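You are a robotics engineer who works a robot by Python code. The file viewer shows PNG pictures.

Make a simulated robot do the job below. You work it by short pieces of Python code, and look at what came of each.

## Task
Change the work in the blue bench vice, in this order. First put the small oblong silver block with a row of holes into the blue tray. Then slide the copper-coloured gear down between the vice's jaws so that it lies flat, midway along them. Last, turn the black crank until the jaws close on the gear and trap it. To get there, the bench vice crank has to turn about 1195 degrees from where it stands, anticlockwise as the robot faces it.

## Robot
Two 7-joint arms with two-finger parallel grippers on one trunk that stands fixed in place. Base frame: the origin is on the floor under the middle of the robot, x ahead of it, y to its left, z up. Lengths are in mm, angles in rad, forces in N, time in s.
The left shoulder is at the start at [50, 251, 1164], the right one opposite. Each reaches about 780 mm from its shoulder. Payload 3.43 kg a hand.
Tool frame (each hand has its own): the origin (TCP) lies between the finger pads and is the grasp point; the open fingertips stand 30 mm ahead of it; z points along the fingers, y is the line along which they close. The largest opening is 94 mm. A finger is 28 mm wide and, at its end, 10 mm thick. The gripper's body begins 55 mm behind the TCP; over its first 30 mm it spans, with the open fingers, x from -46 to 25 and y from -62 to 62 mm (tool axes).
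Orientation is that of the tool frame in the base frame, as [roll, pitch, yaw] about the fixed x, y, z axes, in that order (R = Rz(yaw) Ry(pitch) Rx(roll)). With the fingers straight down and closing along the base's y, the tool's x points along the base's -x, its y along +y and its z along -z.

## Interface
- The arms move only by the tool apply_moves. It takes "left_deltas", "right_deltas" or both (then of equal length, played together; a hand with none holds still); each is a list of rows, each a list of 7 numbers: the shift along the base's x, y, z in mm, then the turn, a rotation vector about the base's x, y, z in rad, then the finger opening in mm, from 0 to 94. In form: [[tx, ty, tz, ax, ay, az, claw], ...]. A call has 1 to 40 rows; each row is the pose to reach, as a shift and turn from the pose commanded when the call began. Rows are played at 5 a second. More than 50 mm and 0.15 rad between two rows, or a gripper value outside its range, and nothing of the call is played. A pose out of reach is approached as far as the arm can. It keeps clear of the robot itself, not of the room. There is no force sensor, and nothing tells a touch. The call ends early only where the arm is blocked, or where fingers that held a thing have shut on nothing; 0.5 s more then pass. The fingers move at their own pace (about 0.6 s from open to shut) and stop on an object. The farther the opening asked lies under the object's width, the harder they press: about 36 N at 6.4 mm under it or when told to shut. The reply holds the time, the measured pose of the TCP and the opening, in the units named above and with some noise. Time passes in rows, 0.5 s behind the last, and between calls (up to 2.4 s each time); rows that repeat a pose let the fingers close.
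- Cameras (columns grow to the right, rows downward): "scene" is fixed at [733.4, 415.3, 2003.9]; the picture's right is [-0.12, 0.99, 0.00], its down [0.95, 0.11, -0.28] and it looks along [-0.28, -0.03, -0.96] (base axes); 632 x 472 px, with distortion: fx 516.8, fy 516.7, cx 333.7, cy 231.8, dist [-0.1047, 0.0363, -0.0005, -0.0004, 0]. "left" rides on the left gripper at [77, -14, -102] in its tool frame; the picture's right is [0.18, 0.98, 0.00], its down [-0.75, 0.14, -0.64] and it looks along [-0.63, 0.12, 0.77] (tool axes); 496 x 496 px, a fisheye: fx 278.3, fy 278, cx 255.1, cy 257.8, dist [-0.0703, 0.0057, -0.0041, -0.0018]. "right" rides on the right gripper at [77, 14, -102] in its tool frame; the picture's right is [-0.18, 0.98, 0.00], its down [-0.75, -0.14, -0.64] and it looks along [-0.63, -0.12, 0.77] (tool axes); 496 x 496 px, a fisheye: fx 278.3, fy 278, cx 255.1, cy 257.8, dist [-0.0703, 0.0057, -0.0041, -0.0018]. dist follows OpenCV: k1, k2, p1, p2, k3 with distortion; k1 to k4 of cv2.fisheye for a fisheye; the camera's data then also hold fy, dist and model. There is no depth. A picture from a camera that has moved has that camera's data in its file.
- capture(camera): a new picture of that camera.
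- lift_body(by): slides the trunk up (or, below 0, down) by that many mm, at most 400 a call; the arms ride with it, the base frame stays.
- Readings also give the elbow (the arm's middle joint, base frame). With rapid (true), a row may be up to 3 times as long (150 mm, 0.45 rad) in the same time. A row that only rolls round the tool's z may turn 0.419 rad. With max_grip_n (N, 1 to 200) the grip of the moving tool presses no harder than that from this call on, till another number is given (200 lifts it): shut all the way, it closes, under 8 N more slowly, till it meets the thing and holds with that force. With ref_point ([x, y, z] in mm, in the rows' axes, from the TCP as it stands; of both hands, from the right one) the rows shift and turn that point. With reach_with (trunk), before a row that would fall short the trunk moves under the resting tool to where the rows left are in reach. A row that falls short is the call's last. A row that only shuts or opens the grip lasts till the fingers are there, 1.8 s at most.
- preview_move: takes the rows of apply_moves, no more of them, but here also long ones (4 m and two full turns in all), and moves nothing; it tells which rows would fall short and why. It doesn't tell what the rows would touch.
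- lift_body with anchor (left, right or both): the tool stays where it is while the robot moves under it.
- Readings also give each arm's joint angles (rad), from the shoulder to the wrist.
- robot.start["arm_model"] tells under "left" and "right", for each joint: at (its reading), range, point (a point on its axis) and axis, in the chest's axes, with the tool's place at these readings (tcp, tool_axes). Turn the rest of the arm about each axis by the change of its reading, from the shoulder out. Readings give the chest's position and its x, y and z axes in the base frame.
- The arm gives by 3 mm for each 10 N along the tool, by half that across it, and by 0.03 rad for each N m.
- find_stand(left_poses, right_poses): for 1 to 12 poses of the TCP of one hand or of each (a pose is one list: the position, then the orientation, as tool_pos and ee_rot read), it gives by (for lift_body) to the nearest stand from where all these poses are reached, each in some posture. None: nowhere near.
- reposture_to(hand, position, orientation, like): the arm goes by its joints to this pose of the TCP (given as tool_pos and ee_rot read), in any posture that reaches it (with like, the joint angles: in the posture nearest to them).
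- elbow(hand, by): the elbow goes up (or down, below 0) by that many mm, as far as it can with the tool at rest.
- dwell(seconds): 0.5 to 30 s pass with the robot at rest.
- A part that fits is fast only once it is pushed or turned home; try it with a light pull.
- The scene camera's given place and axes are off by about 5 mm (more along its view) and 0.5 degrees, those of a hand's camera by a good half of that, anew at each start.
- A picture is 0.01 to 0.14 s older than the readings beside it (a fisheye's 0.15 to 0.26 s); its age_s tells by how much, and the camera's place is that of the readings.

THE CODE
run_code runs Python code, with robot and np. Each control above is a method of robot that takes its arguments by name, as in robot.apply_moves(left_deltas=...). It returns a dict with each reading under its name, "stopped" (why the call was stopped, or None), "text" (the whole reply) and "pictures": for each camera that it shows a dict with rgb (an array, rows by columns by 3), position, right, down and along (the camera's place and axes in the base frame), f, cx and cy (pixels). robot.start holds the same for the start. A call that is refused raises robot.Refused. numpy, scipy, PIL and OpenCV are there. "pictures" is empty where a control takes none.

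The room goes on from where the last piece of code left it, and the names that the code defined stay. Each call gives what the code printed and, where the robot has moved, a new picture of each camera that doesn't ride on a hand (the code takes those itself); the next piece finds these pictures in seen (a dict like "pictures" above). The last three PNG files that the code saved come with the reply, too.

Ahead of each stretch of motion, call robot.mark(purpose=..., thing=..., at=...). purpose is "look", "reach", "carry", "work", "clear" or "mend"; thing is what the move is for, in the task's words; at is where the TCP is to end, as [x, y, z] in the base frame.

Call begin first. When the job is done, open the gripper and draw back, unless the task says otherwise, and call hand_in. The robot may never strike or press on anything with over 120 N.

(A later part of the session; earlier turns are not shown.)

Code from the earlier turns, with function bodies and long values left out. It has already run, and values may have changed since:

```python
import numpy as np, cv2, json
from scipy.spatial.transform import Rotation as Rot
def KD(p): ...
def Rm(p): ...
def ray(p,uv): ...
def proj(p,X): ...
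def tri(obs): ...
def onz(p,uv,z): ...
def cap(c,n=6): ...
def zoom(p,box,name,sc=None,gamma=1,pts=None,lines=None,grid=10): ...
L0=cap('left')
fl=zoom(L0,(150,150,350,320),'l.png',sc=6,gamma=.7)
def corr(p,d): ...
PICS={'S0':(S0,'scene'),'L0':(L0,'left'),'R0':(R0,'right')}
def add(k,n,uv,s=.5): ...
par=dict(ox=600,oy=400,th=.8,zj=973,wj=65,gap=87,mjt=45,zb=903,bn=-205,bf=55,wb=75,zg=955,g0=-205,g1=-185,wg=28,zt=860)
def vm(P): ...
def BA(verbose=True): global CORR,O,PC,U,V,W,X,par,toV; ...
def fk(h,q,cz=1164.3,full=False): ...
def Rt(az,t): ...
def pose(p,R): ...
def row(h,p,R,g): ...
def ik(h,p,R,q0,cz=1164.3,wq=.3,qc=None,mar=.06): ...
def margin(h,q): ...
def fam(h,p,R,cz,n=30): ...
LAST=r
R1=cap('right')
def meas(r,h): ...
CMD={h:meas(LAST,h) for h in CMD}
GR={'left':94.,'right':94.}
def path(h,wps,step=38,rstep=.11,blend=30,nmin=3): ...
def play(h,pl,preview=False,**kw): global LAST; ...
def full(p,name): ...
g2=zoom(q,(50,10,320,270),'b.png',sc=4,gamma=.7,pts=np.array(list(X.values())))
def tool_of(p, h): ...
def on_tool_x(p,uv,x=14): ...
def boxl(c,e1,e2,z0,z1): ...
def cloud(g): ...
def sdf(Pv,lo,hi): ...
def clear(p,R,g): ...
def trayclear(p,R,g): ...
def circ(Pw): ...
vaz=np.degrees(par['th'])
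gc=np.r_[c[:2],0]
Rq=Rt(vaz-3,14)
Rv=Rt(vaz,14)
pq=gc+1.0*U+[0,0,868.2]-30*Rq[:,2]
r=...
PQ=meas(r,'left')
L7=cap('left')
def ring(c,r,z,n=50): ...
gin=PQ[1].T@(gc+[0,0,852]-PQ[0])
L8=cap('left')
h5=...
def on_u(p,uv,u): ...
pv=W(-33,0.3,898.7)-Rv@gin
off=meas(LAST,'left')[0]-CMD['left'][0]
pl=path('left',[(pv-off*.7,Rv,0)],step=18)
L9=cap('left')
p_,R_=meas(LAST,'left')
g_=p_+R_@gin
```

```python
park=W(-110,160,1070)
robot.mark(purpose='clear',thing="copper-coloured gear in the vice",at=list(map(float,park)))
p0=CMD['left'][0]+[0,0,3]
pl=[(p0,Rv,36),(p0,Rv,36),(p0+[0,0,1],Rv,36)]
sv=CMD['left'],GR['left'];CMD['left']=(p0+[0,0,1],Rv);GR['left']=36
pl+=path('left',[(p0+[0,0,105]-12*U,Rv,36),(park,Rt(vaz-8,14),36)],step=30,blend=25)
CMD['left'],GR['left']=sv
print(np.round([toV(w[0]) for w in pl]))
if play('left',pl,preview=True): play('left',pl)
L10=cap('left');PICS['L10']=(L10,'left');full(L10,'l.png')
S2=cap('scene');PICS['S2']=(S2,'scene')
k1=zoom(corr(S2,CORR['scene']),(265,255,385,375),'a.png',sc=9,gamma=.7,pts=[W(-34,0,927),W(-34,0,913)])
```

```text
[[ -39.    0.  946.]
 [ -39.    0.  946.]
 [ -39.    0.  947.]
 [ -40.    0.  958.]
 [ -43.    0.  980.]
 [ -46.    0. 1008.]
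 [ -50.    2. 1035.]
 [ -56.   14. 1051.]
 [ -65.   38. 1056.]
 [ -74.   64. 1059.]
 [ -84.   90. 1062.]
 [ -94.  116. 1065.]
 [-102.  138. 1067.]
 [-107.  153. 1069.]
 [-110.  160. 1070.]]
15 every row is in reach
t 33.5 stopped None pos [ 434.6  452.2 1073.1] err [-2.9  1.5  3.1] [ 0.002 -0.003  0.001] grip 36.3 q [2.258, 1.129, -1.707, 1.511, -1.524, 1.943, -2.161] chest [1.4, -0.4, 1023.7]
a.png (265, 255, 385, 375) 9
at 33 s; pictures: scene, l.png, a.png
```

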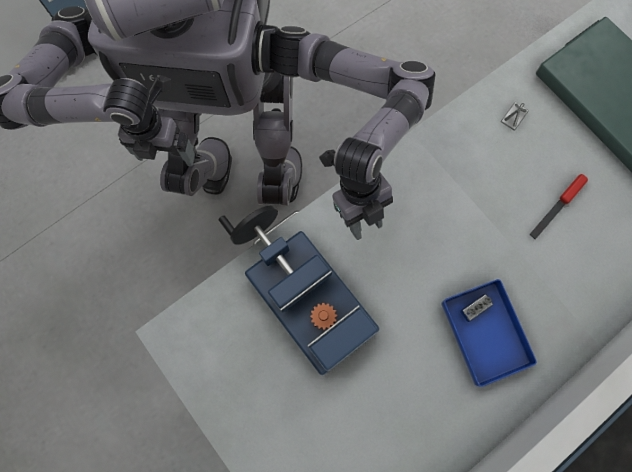

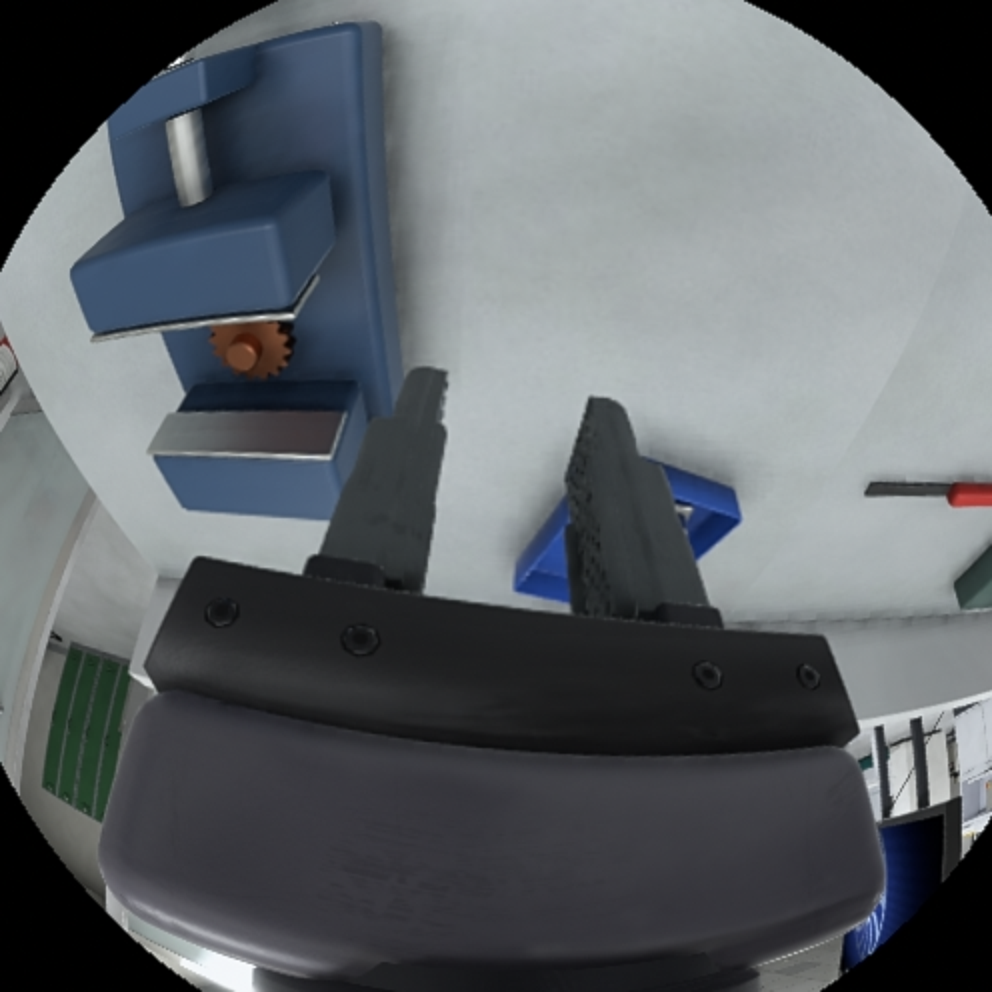

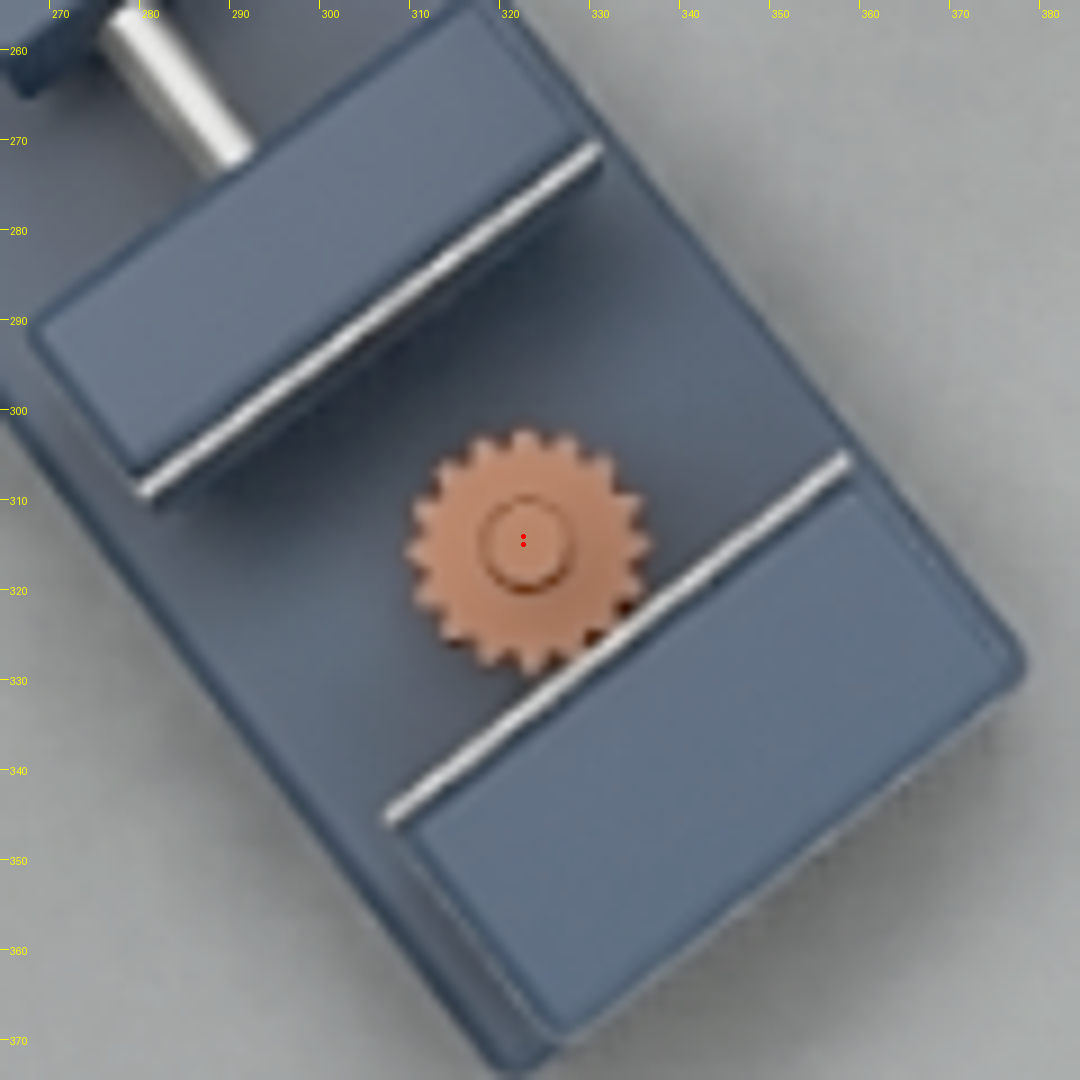

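```python
p_,R_=meas(LAST,'left');print(R_.T@(L10['position']-p_))
R2=cap('right');PICS['R2']=(R2,'right');print(R2['position'],R1['position'],LAST['right_tool_pos'])
def cring(u,r,v=0,z=930,n=60): return np.array([W(u,v+r*np.cos(a),z+r*np.sin(a)) for a in np.linspace(0,2*np.pi,n)])
LN=[cring(-292,59,z=928),cring(-280,59,z=928),cring(-337,8,-47,926)]
m1=zoom(PC['R1'],(370,155,496,285),'r.png',sc=8,gamma=.55,lines=LN)
m2=zoom(PC['R0'],(325,125,435,225),'b.png',sc=10,gamma=.55,lines=LN)
m3=zoom(PC['S0'],(210,195,300,280),'a.png',sc=12,gamma=.55,lines=LN)
```

```text
[  76.68041318  -16.59114091 -101.62198718]
[ 262.5   49.2 1168.1] [ 262.4   49.2 1168.3] [340.0, 34.8, 1066.0]
r.png (370, 155, 496, 285) 8
b.png (325, 125, 435, 225) 10
a.png (210, 195, 300, 280) 12
at 33 s; pictures: r.png, b.png, a.png
```

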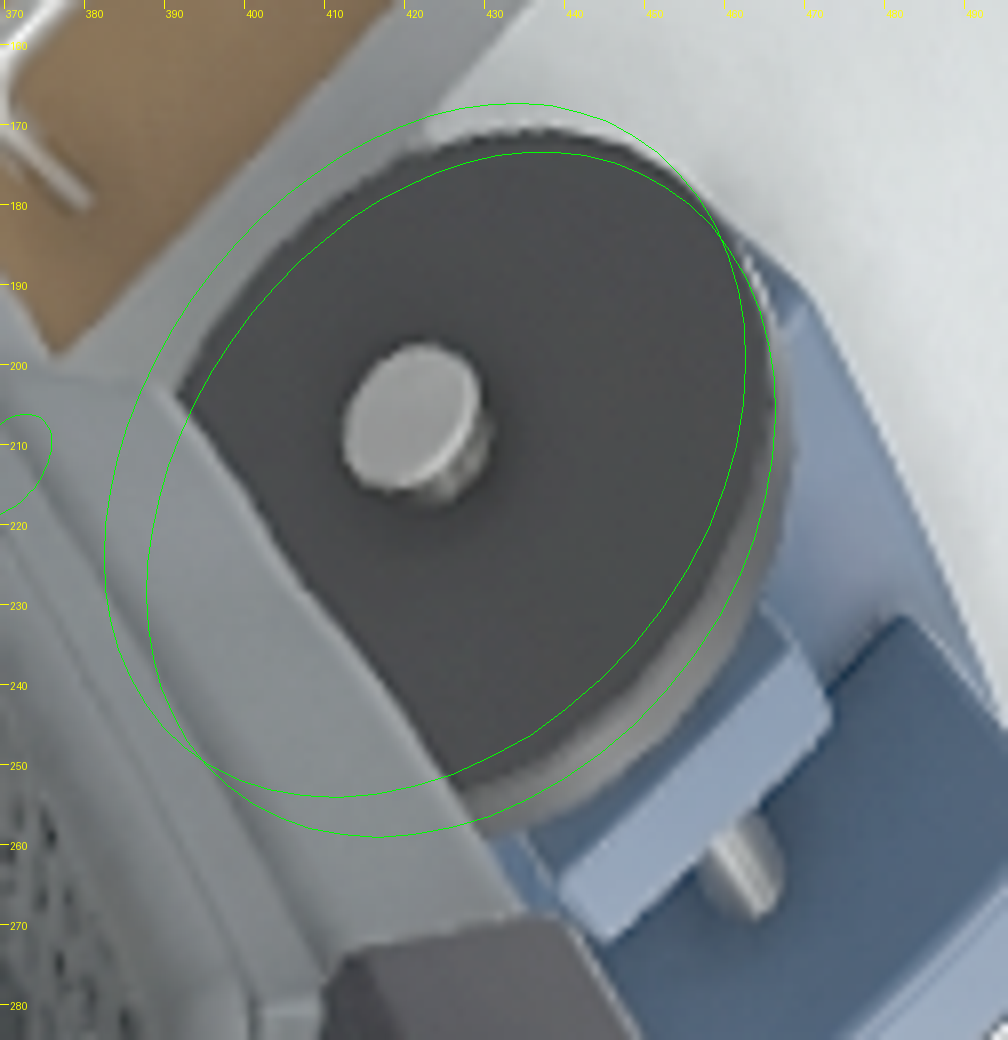

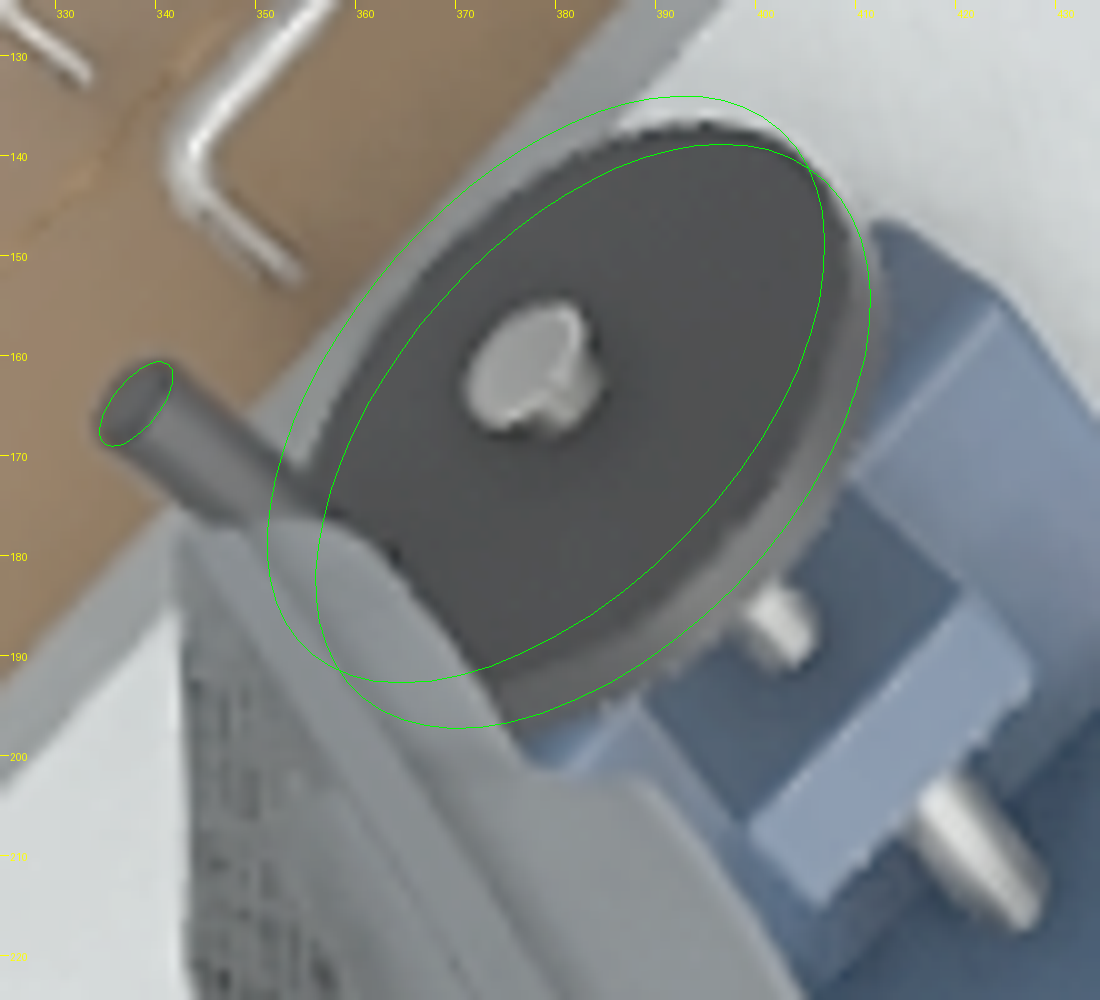

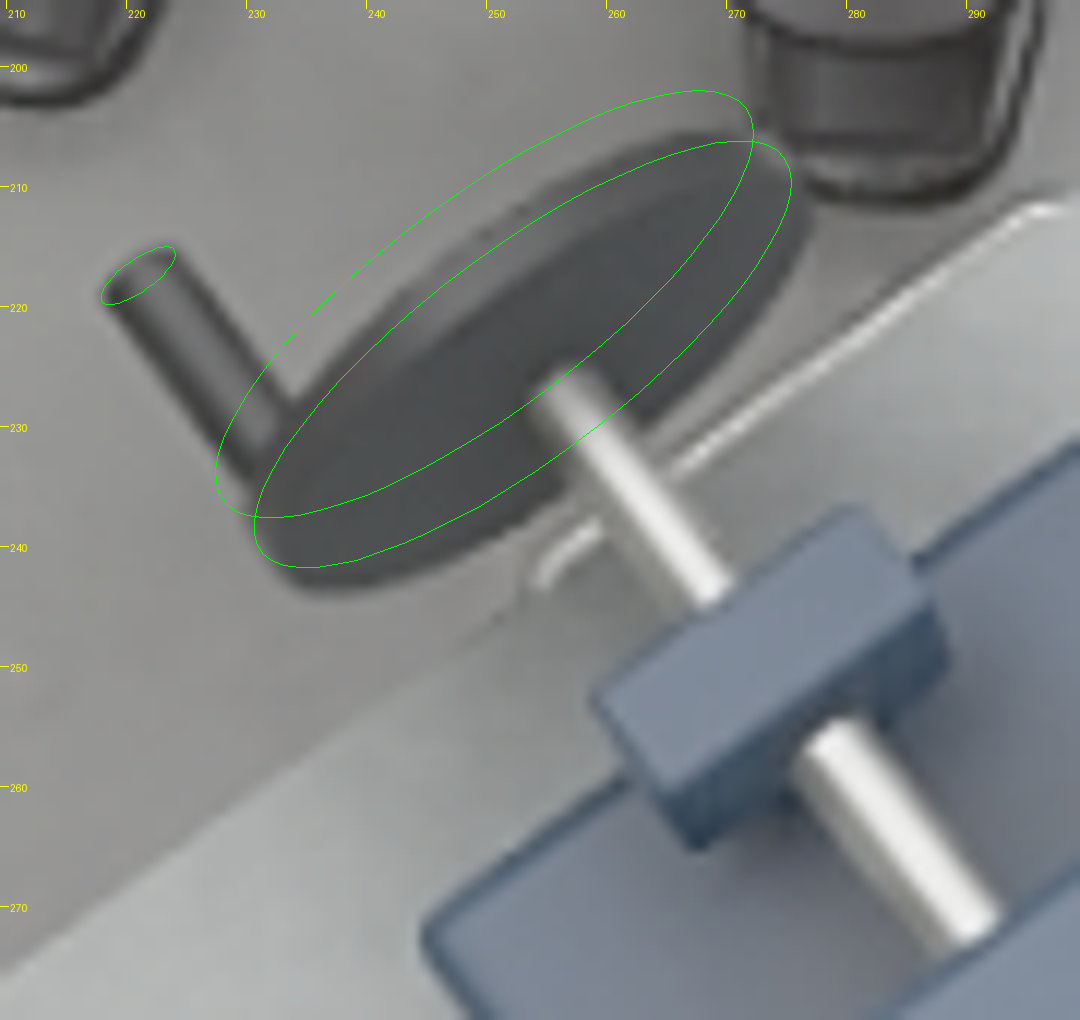

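```python
add('hub_c','R1',m1(412,418),.4);add('hub_c','R0',m2(526,365),.4)
add('brg_near_L','R1',m1(796,642),.7);add('brg_near_R','R1',m1(555,888),.7);add('bed_near_L','R1',m1(808,294),.8)
add('hub_c','L0',fl(128,381),1.5)
BA()
vaz=np.degrees(par['th']);Rc=Rt(vaz,90)
CMD['right']=meas(LAST,'right')
hv=toV(X['handle_end'])
pre=W(-388,hv[1],hv[2])
pl=path('right',[(W(-415,hv[1]-2,hv[2]+6),Rt(vaz-1,87),44),(pre,Rc,44)],step=36,rstep=.125,blend=30)
print(np.round([np.r_[toV(w[0]+30*w[1][:,2]),w[2]] for w in pl]))
circ_=[(W(-326,-47*np.cos(a),928+47*np.sin(a)),Rc,0) for a in np.radians(np.arange(0,721,45))]
if play('right',pl+circ_,preview=True):
    robot.mark(purpose='reach',thing='black crank',at=list(map(float,W(-326,hv[1],hv[2]))))
    play('right',pl)
    R3=cap('right');PICS['R3']=(R3,'right');full(R3,'r.png')
    LN=[cring(-285,59,z=928),cring(-295,12,z=928),cring(hv[0],8,hv[1],hv[2])]
    m4=zoom(corr(R3,CORR['right']),(200,70,420,290),'a.png',sc=5,gamma=.55,lines=LN)
```

```text
{'ox': (628.179, 1.137), 'oy': (414.951, 1.042), 'th': (0.783, 0.002), 'zj': (969.649, 1.553), 'wj': (63.988, 0.276), 'gap': (88.278, 0.539), 'mjt': (46.339, 0.884), 'zb': (897.687, 1.87), 'bn': (-213.813, 0.856), 'bf': (61.385, 1.227), 'wb': (76.857, 0.449), 'zg': (950.671, 1.741), 'g0': (-216.756, 0.891), 'g1': (-195.406, 0.976), 'wg': (28.816, 0.369), 'zt': (855.463, 2.096)}
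scene [ 1.0789  0.8719  2.5727  0.0009 -0.0115  0.0046]
left [ 0.2769  0.3377  1.4932  0.0019 -0.001   0.004 ]
right [ 0.1419 -0.2718  5.8636 -0.0001 -0.0005 -0.0007]
blk_NLt [549.5 457.8 917.4] [-25.5  85.8 917.4]
file_tip [358.  854.8 855.1] [118.9 502.3 855.1]
gear_hub_top [338.8 454.6 874.8] [-177.   232.3  874.8]
gear_top_c [339.3 455.4 861. ] [-176.1  232.5  861. ]
handle_end [422.7 144.3 926.4] [-336.5  -46.8  926.4]
hub_c [420.8 208.3 927.8] [-292.8   -0.1  927.8]
tab_corner [685.2 -19.7 848.3] [-266.3 -348.2  848.3]
tray_FL [650.5 858.9 885.8] [329.1 298.8 885.8]
tray_FLi [646.9 853.3 858.1] [322.6 297.4 858.1]
tray_NL [475.5 768.7 886.3] [141.4 358.4 886.3]
tray_NR [536.9 647.4 885.6] [ 99.4 229.2 885.6]
tray_NRb [537.4 650.1 851.7] [101.6 230.7 851.7]
tube1 [580.4 410.4 937.4] [-37.1  30.5 937.4]
tube2 [572.5 431.1 937.6] [-28.1  50.7 937.6]
tube3 [565.4 451.7 937.4] [-18.5  70.4 937.4]
  res brg_near_R L0 [-0.3  1.2]
  res brg_far_L S0 [1.1 0.6]
  res brg_far_R S0 [0.7 1.3]
  res mj_back_L L2 [ 2.1 -2.5]
  res mj_back_R L2 [-2.4  1.6]
  res blk_NLt L0 [-0.5 -1.5]
  res mj_front_L L3 [-1.1  0.2]
  res base_bot_nearL L6 [-1.   2.9]
[[-470.  -66. 1032.   93.]
 [-464.  -66. 1025.   90.]
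 [-457.  -66. 1016.   86.]
 [-450.  -65. 1008.   83.]
 [-443.  -65.  999.   79.]
 [-436.  -64.  991.   76.]
 [-429.  -63.  984.   72.]
 [-422.  -62.  977.   68.]
 [-416.  -61.  970.   65.]
 [-410.  -59.  963.   61.]
 [-404.  -58.  956.   58.]
 [-399.  -56.  949.   54.]
 [-394.  -54.  943.   51.]
 [-389.  -51.  937.   47.]
 [-379.  -49.  931.   44.]
 [-367.  -48.  928.   44.]
 [-358.  -47.  926.   44.]]
34 every row is in reach
t 37.3 stopped None pos [383.8 106.4 926.7] err [-2.5 -1.6  0.3] [ 0.002 -0.    -0.001] grip 44.1 q [1.696, 0.115, -2.037, 2.14, -0.29, -1.278, 2.04] chest [-0.7, 0.4, 1024.8]
a.png (200, 70, 420, 290) 5
at 37 s; pictures: scene, r.png, a.png
```

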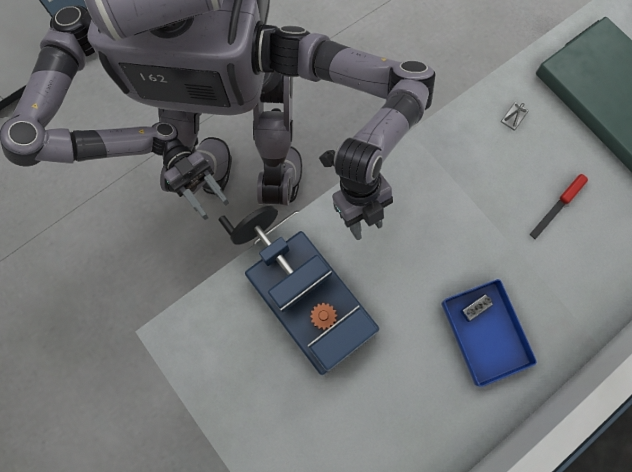

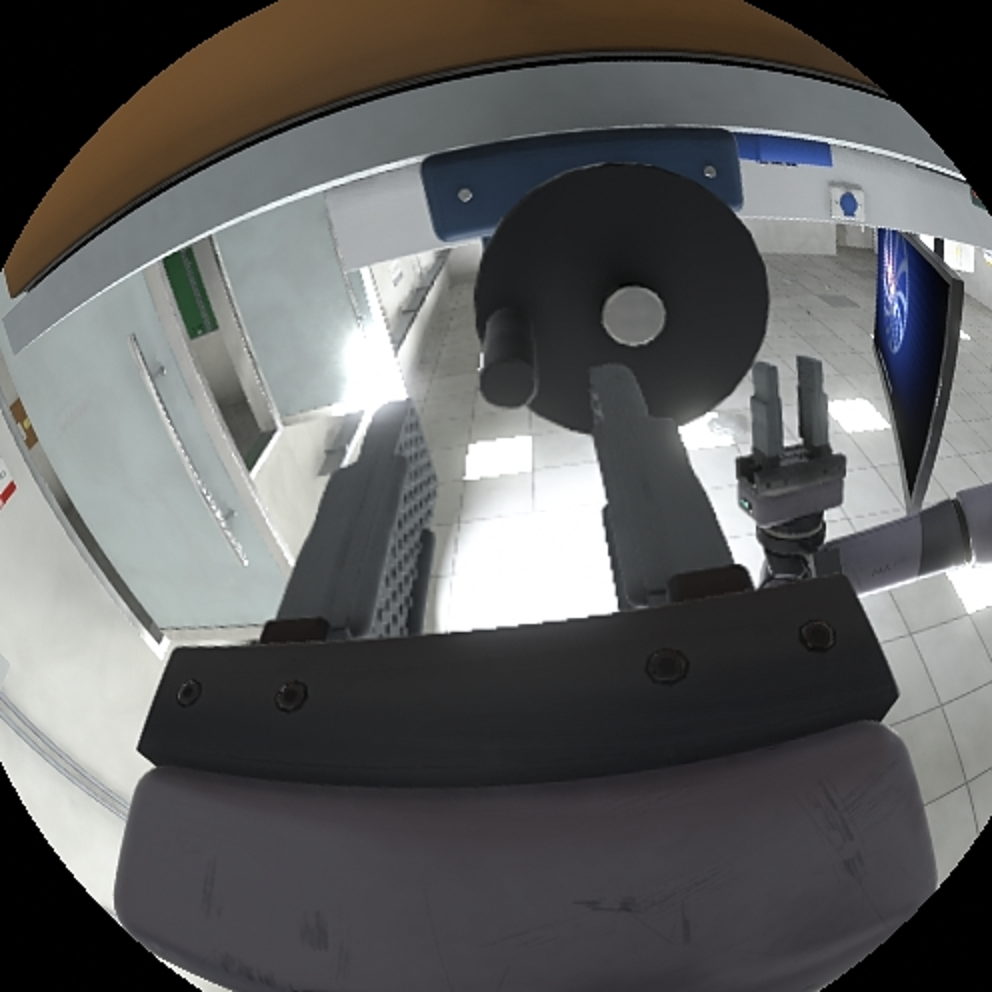

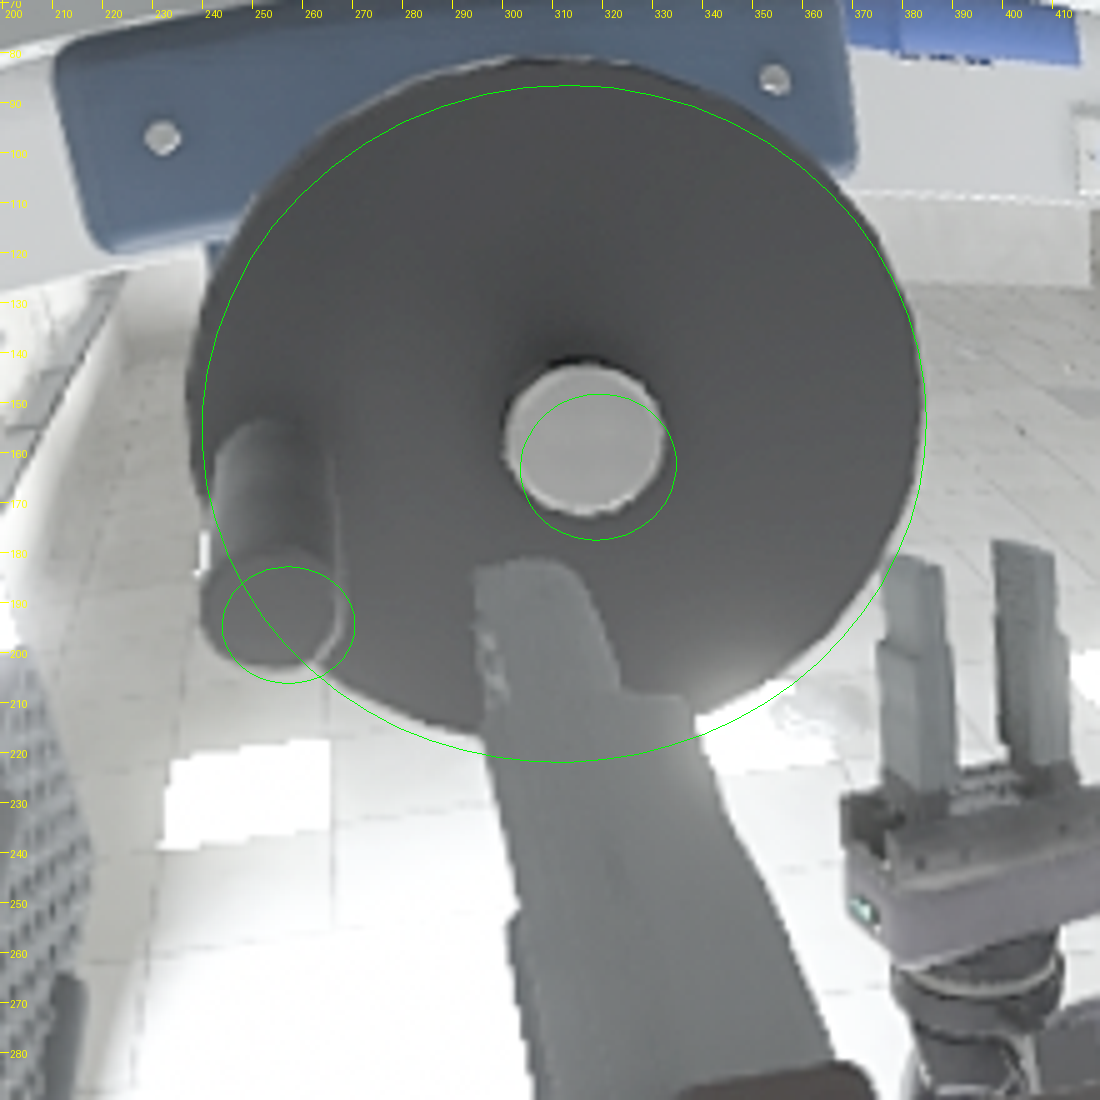

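```python
add('hub_c','R3',m4(583,440),.3);add('handle_end','R3',m4(272,608),.5)
add('scrL','R3',m4(775,80),.3);add('scrL','L0',fl(466,369),.4);add('scrL','L6',(41.6,129),.6);add('scrL','L1',(218.8,260.7),.5)
add('scrR','R3',m4(162,137),.3);add('scrR','L0',fl(187,549),.5)
BA()
def toolcam(h):
    s=1 if h=='left' else -1
    p=dict(L0);p.update(position=np.array([77,-14*s,-102.]),right=np.array([.184*s,.983,0]),down=np.array([-.753,.141*s,-.643]),along=np.array([-.632,.119*s,.766]))
    return corr(p,CORR[h])
def on_plane(p,uv,ax,val):
    o,d=ray(p,uv);return (o+d*(val-o[ax])/d[ax]).round(1)
for uv in[(163,208),(178,245.5),(343,178),m4(472,568),(204,199)]: print(on_plane(toolcam('right'),uv,2,30))
for uv in[(344,208),(328,245.5),(169.5,178)]: print(on_plane(toolcam('left'),uv,2,30))
hc=toV(X['hub_c']);hv=toV(X['handle_end']);print(hc,hv)
p_,R_=meas(LAST,'right');print(R_.T@(R3['position']-p_))
LN=[cring(hc[0]+9,59.5,hc[1],hc[2]),cring(hc[0],12.3,hc[1],hc[2]),cring(hv[0],8.5,hv[1],hv[2]),cring(hc[0]+9,8.5,hv[1],hv[2])]
m4=zoom(PC['R3'],(200,70,420,290),'a.png',sc=5,gamma=.55,lines=LN)
```

```text
{'ox': (628.713, 0.949), 'oy': (415.278, 0.963), 'th': (0.785, 0.002), 'zj': (969.486, 1.037), 'wj': (64.028, 0.266), 'gap': (88.321, 0.532), 'mjt': (46.34, 0.872), 'zb': (897.22, 1.36), 'bn': (-213.615, 0.836), 'bf': (61.559, 1.217), 'wb': (76.861, 0.443), 'zg': (950.243, 1.204), 'g0': (-216.639, 0.873), 'g1': (-195.284, 0.963), 'wg': (28.817, 0.365), 'zt': (854.816, 1.51)}
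scene [ 0.6515  0.8575  2.9475  0.0016 -0.0119  0.0061]
left [ 0.0323  0.4723  1.8879  0.0018 -0.0018  0.0048]
right [ 0.7488  0.3336  7.1099  0.0001 -0.0011  0.0007]
blk_NLt [550.1 458.1 917.1] [-25.4  85.8 917.1]
file_tip [357.9 855.  854.8] [119.1 502.5 854.8]
gear_hub_top [339.4 454.8 874.5] [-176.8  232.4  874.5]
gear_top_c [339.9 455.6 860.7] [-175.8  232.6  860.7]
handle_end [424.2 144.5 925.3] [-336.   -47.2  925.3]
hub_c [422.7 209.2 925.9] [-291.4   -0.3  925.9]
scrL [430.9 302.8 876.6] [-219.5   60.2  876.6]
scrR [516.6 219.1 875.8] [-218.   -59.6  875.8]
tab_corner [686.5 -19.  848.2] [-265.9 -348.1  848.2]
tray_FL [650.6 859.3 885.7] [329.2 298.8 885.7]
tray_FLi [647.  853.9 857.8] [322.8 297.5 857.8]
tray_NL [475.7 769.1 885.9] [141.7 358.5 885.9]
tray_NR [537.3 647.7 885.6] [ 99.5 229.1 885.6]
tray_NRb [537.7 650.5 851.3] [101.8 230.8 851.3]
tube1 [581.  410.7 937.1] [-37.   30.4 937.1]
tube2 [573.1 431.4 937.3] [-28.   50.7 937.3]
tube3 [565.9 452.  937.2] [-18.4  70.4 937.2]
  res mj_back_L S0 [ 0.8 -1.1]
  res mj_back_L R0 [ 1.  -0.2]
  res mj_front_L R0 [ 1.  -0.2]
  res brg_near_R L0 [-0.3  1.3]
  res brg_far_L S0 [1.1 0.5]
  res brg_far_R S0 [0.7 1.3]
  res mj_back_L L2 [ 2.1 -2.4]
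  res mj_back_R L2 [-2.3  1.6]
  res blk_NLt L0 [-0.5 -1.5]
  res base_bot_nearL L6 [-0.6  2.7]
  res tray_NR L4 [ 1.  -0.1]
[ 11.5 -48.4  30. ]
[-14.8 -48.7  30. ]
[11.6 48.2 30. ]
[12.  22.4 30. ]
[ 11.6 -24.4  30. ]
[12.5 49.  30. ]
[-14.8  48.7  30. ]
[ 12.6 -47.7  30. ]
[-291.39976368   -0.31777682  925.8945568 ] [-336.0189919   -47.15281847  925.32254747]
[  78.88397666   12.4301983  -100.69681423]
a.png (200, 70, 420, 290) 5
at 37 s; pictures: a.png
```

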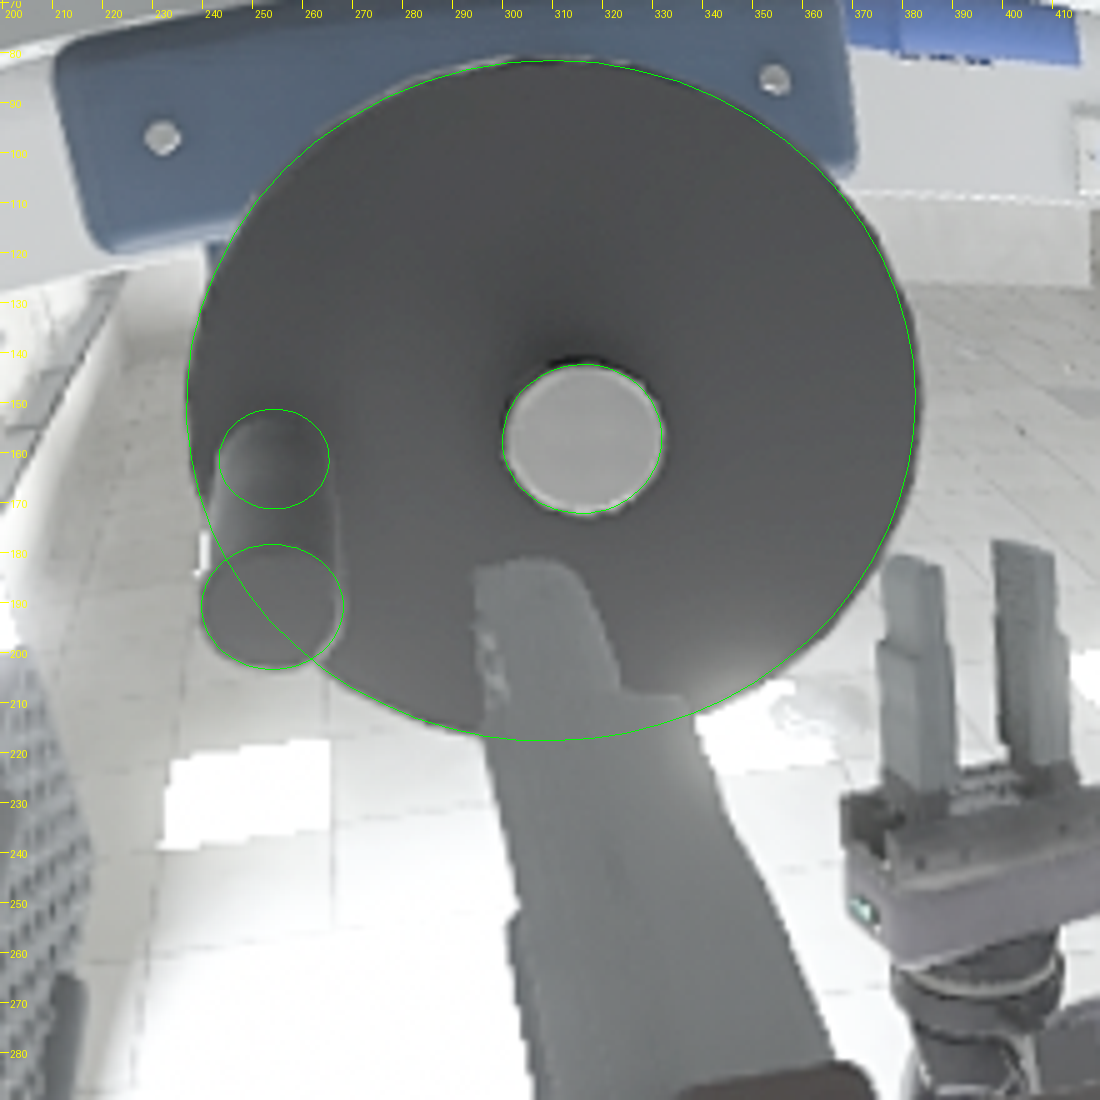

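```python
def tool_from(p,h):
    s=1 if h=='left' else -1
    M=Rm(dict(right=[.184*s,.983,0],down=[-.753,.141*s,-.643],along=[-.632,.119*s,.766]))
    R=Rm(p).T@M;return p['position']-R@np.array([77,-14.3*s,-102.2]),R
ps,Rs=tool_from(R3,'right');print(ps-CMD['right'][0], tool_from(R2,'right')[0])
off=(ps-CMD['right'][0])*.6
vaz=np.degrees(par['th']);Rc=Rt(vaz,90)
UC=-324;RAD=47.2;A0=np.degrees(np.arctan2(hv[2]-hc[2],hc[1]-hv[1]))
def crank(a,u=None): a=np.radians(a);return W(UC if u is None else u,hc[1]-RAD*np.cos(a),hc[2]+RAD*np.sin(a))
pl=path('right',[(crank(A0)-off,Rc,34)],step=20)
r=play('right',pl)
if not r['stopped']: r=play('right',[(CMD['right'][0],Rc,0)],max_grip_n=12)
def look(name='a.png'):
    p=cap('right');ps,Rs=tool_from(p,'right');v=toV(ps)
    print('tool',v.round(1),'angle',np.degrees(np.arctan2(v[2]-hc[2],hc[1]-v[1])).round(1),'r',np.hypot(v[2]-hc[2],hc[1]-v[1]).round(1),'err',(v-toV(CMD['right'][0])).round(1),Rot.from_matrix(Rs@Rc.T).as_rotvec().round(3))
    LN=[cring(hc[0]+9,59.5,hc[1],hc[2]),cring(hc[0],12.3,hc[1],hc[2]),cring(hv[0],8.5,v[1],v[2])]
    zoom(corr(p,CORR['right']),(90,50,430,330),name,sc=3,gamma=.55,lines=LN,grid=20);return p
R4=look()
```

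```text
[-0.08216411 -1.56528824 -1.79149794] [ 339.35364657   34.940617   1065.78422895]
t 39.1 stopped None pos [432.3 153.4 927.6] err [-0.8 -0.3  1.2] [ 0.003  0.    -0.002] grip 32.9 q [1.693, 0.01, -2.002, 1.873, -0.251, -1.112, 2.077] chest [0.7, -0.6, 1022.6]
t 40.5 stopped None pos [432.3 153.2 927.5] err [-0.8 -0.5  1.1] [0.003 0.001 0.   ] grip 18.1 q [1.693, 0.012, -2.004, 1.874, -0.253, -1.108, 2.079] chest [0.7, -0.6, 1022.6]
tool [-324.1  -46.5  926.4] angle 0.6 r 46.2 err [-0.8  0.3 -0. ] [0.002 0.003 0.001]
a.png (90, 50, 430, 330) 3
at 41 s; pictures: scene, a.png
```

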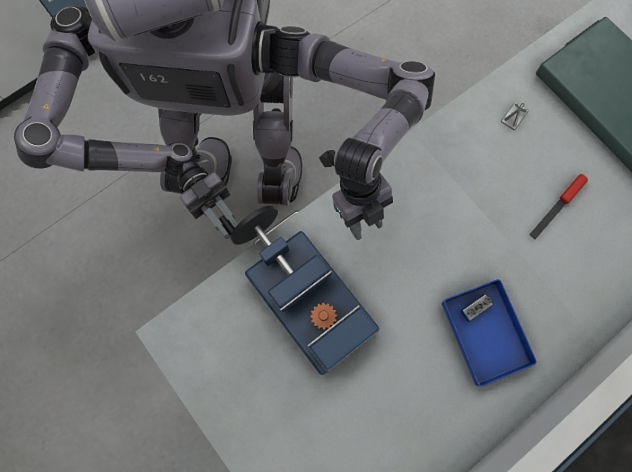

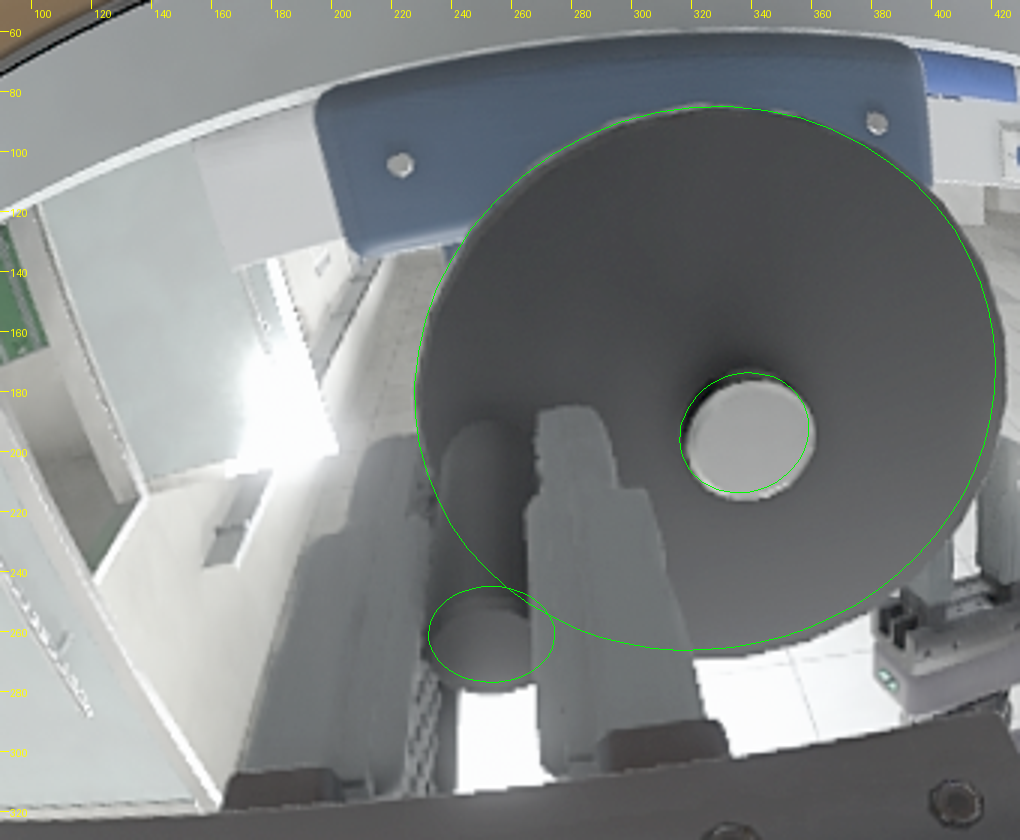

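```python
off=-(CMD['right'][0]-crank(A0))*[1,1,0]
def turn(a0,a1,step=15,du=0):
    n=int(np.ceil((a1-a0)/step))+1
    v=np.minimum(1,np.minimum(np.arange(1,n+1)/2.,np.arange(n,0,-1)/2.));s=np.cumsum(v)/v.sum()
    return [(crank(A0+a0+x*(a1-a0),UC+du*x)-off,Rc,0) for x in s]
robot.mark(purpose='work',thing='black crank, anticlockwise until the jaws trap the gear',at=list(map(float,crank(A0+1195))))
pl=turn(0,270)
if play('right',pl,preview=True): play('right',pl)
R5=look()
L11=cap('left')
def jaw(p,name='l.png'):
    q=corr(p,CORR['left'])
    return q,zoom(q,(30,110,200,250),name,sc=6,gamma=.7,pts=[W(u,v,par['zj']) for u in(-88.3,-80,-70,-60,-50,0) for v in(-64,64)])
q11,j1=jaw(L11)
```

```text
19 every row is in reach
t 44.8 stopped None pos [396.8 189.5 877.3] err [-2.5  2.  -1.4] [-0.005 -0.001  0.001] grip 17.9 q [1.562, -0.15, -2.058, 1.782, -0.304, -1.222, 2.072] chest [0.7, -0.2, 1022.9]
tool [-323.3    3.9  878.6] angle -95.1 r 47.5 err [ 0.   3.  -0.1] [-0.003 -0.     0.001]
a.png (90, 50, 430, 330) 3
l.png (30, 110, 200, 250) 6
at 45 s; pictures: scene, a.png, l.png
```

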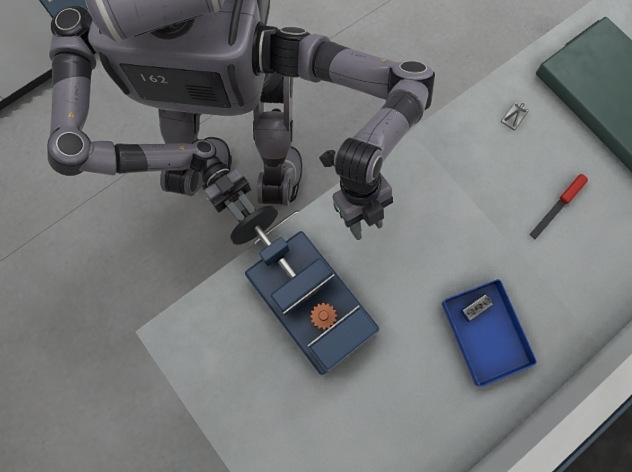

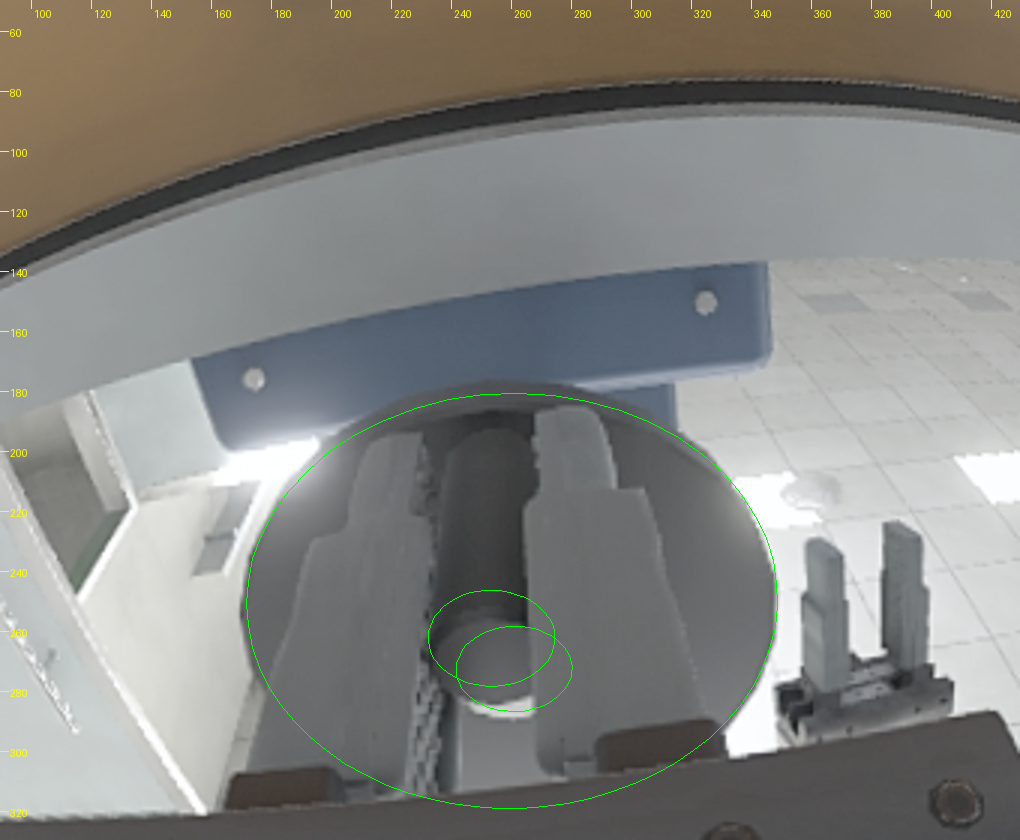

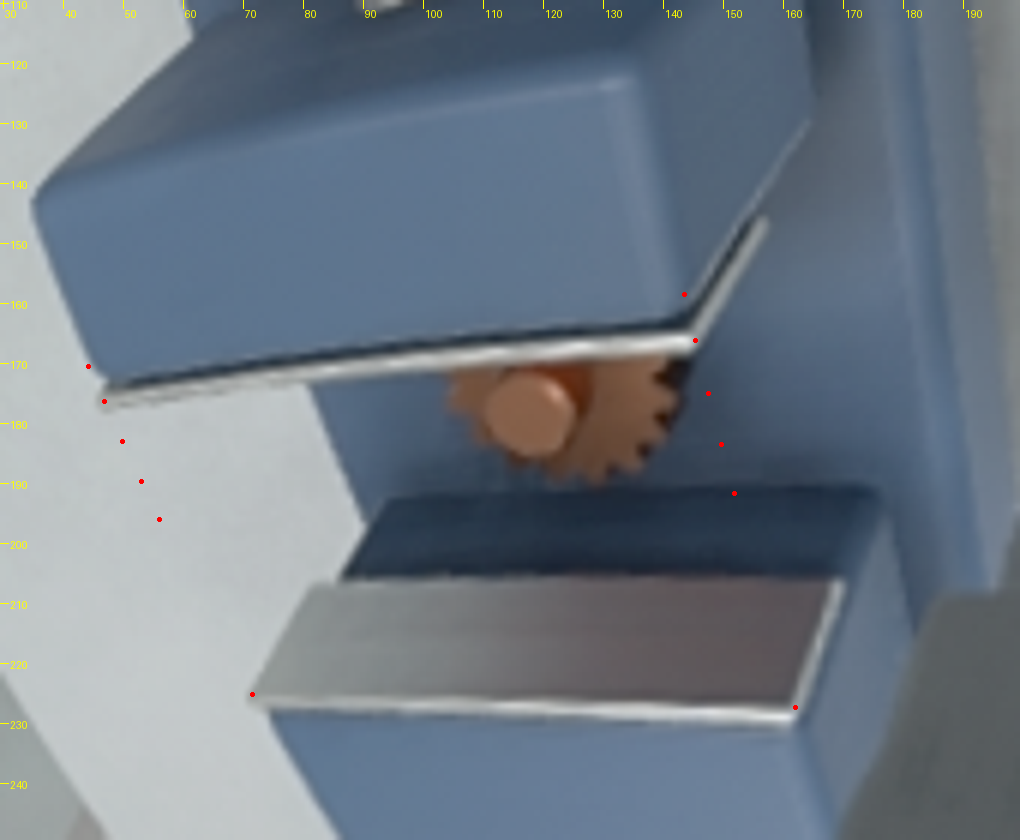

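```python
r=play('right',turn(270,810))
e=np.linalg.norm(meas(r,'right')[0]-CMD['right'][0])
if not r['stopped'] and e<6 and 16<r['right_grip_width']<21:
    r=play('right',turn(810,1165))
R6=look()
L12=cap('left');q12,j1=jaw(L12)
```

```text
t 52.6 stopped None pos [401.8 185.1 975. ] err [ 1.7 -1.6  1.9] [-0.003 -0.005  0.001] grip 17.8 q [1.794, -0.08, -1.89, 1.892, -0.061, -1.164, 1.988] chest [1.0, -0.8, 1022.1]
t 57.8 stopped None pos [407.1 179.9 975.1] err [ 4.1 -3.8  2.2] [-0.003 -0.005  0.002] grip 17.2 q [1.794, -0.066, -1.899, 1.894, -0.072, -1.152, 1.995] chest [1.1, -1.1, 1022.7]
tool [-321.7   -9.4  974.8] angle 79.4 r 49.8 err [ 1.6 -5.1  2. ] [-0.003 -0.004  0.   ]
a.png (90, 50, 430, 330) 3
l.png (30, 110, 200, 250) 6
at 58 s; pictures: scene, a.png, l.png
```

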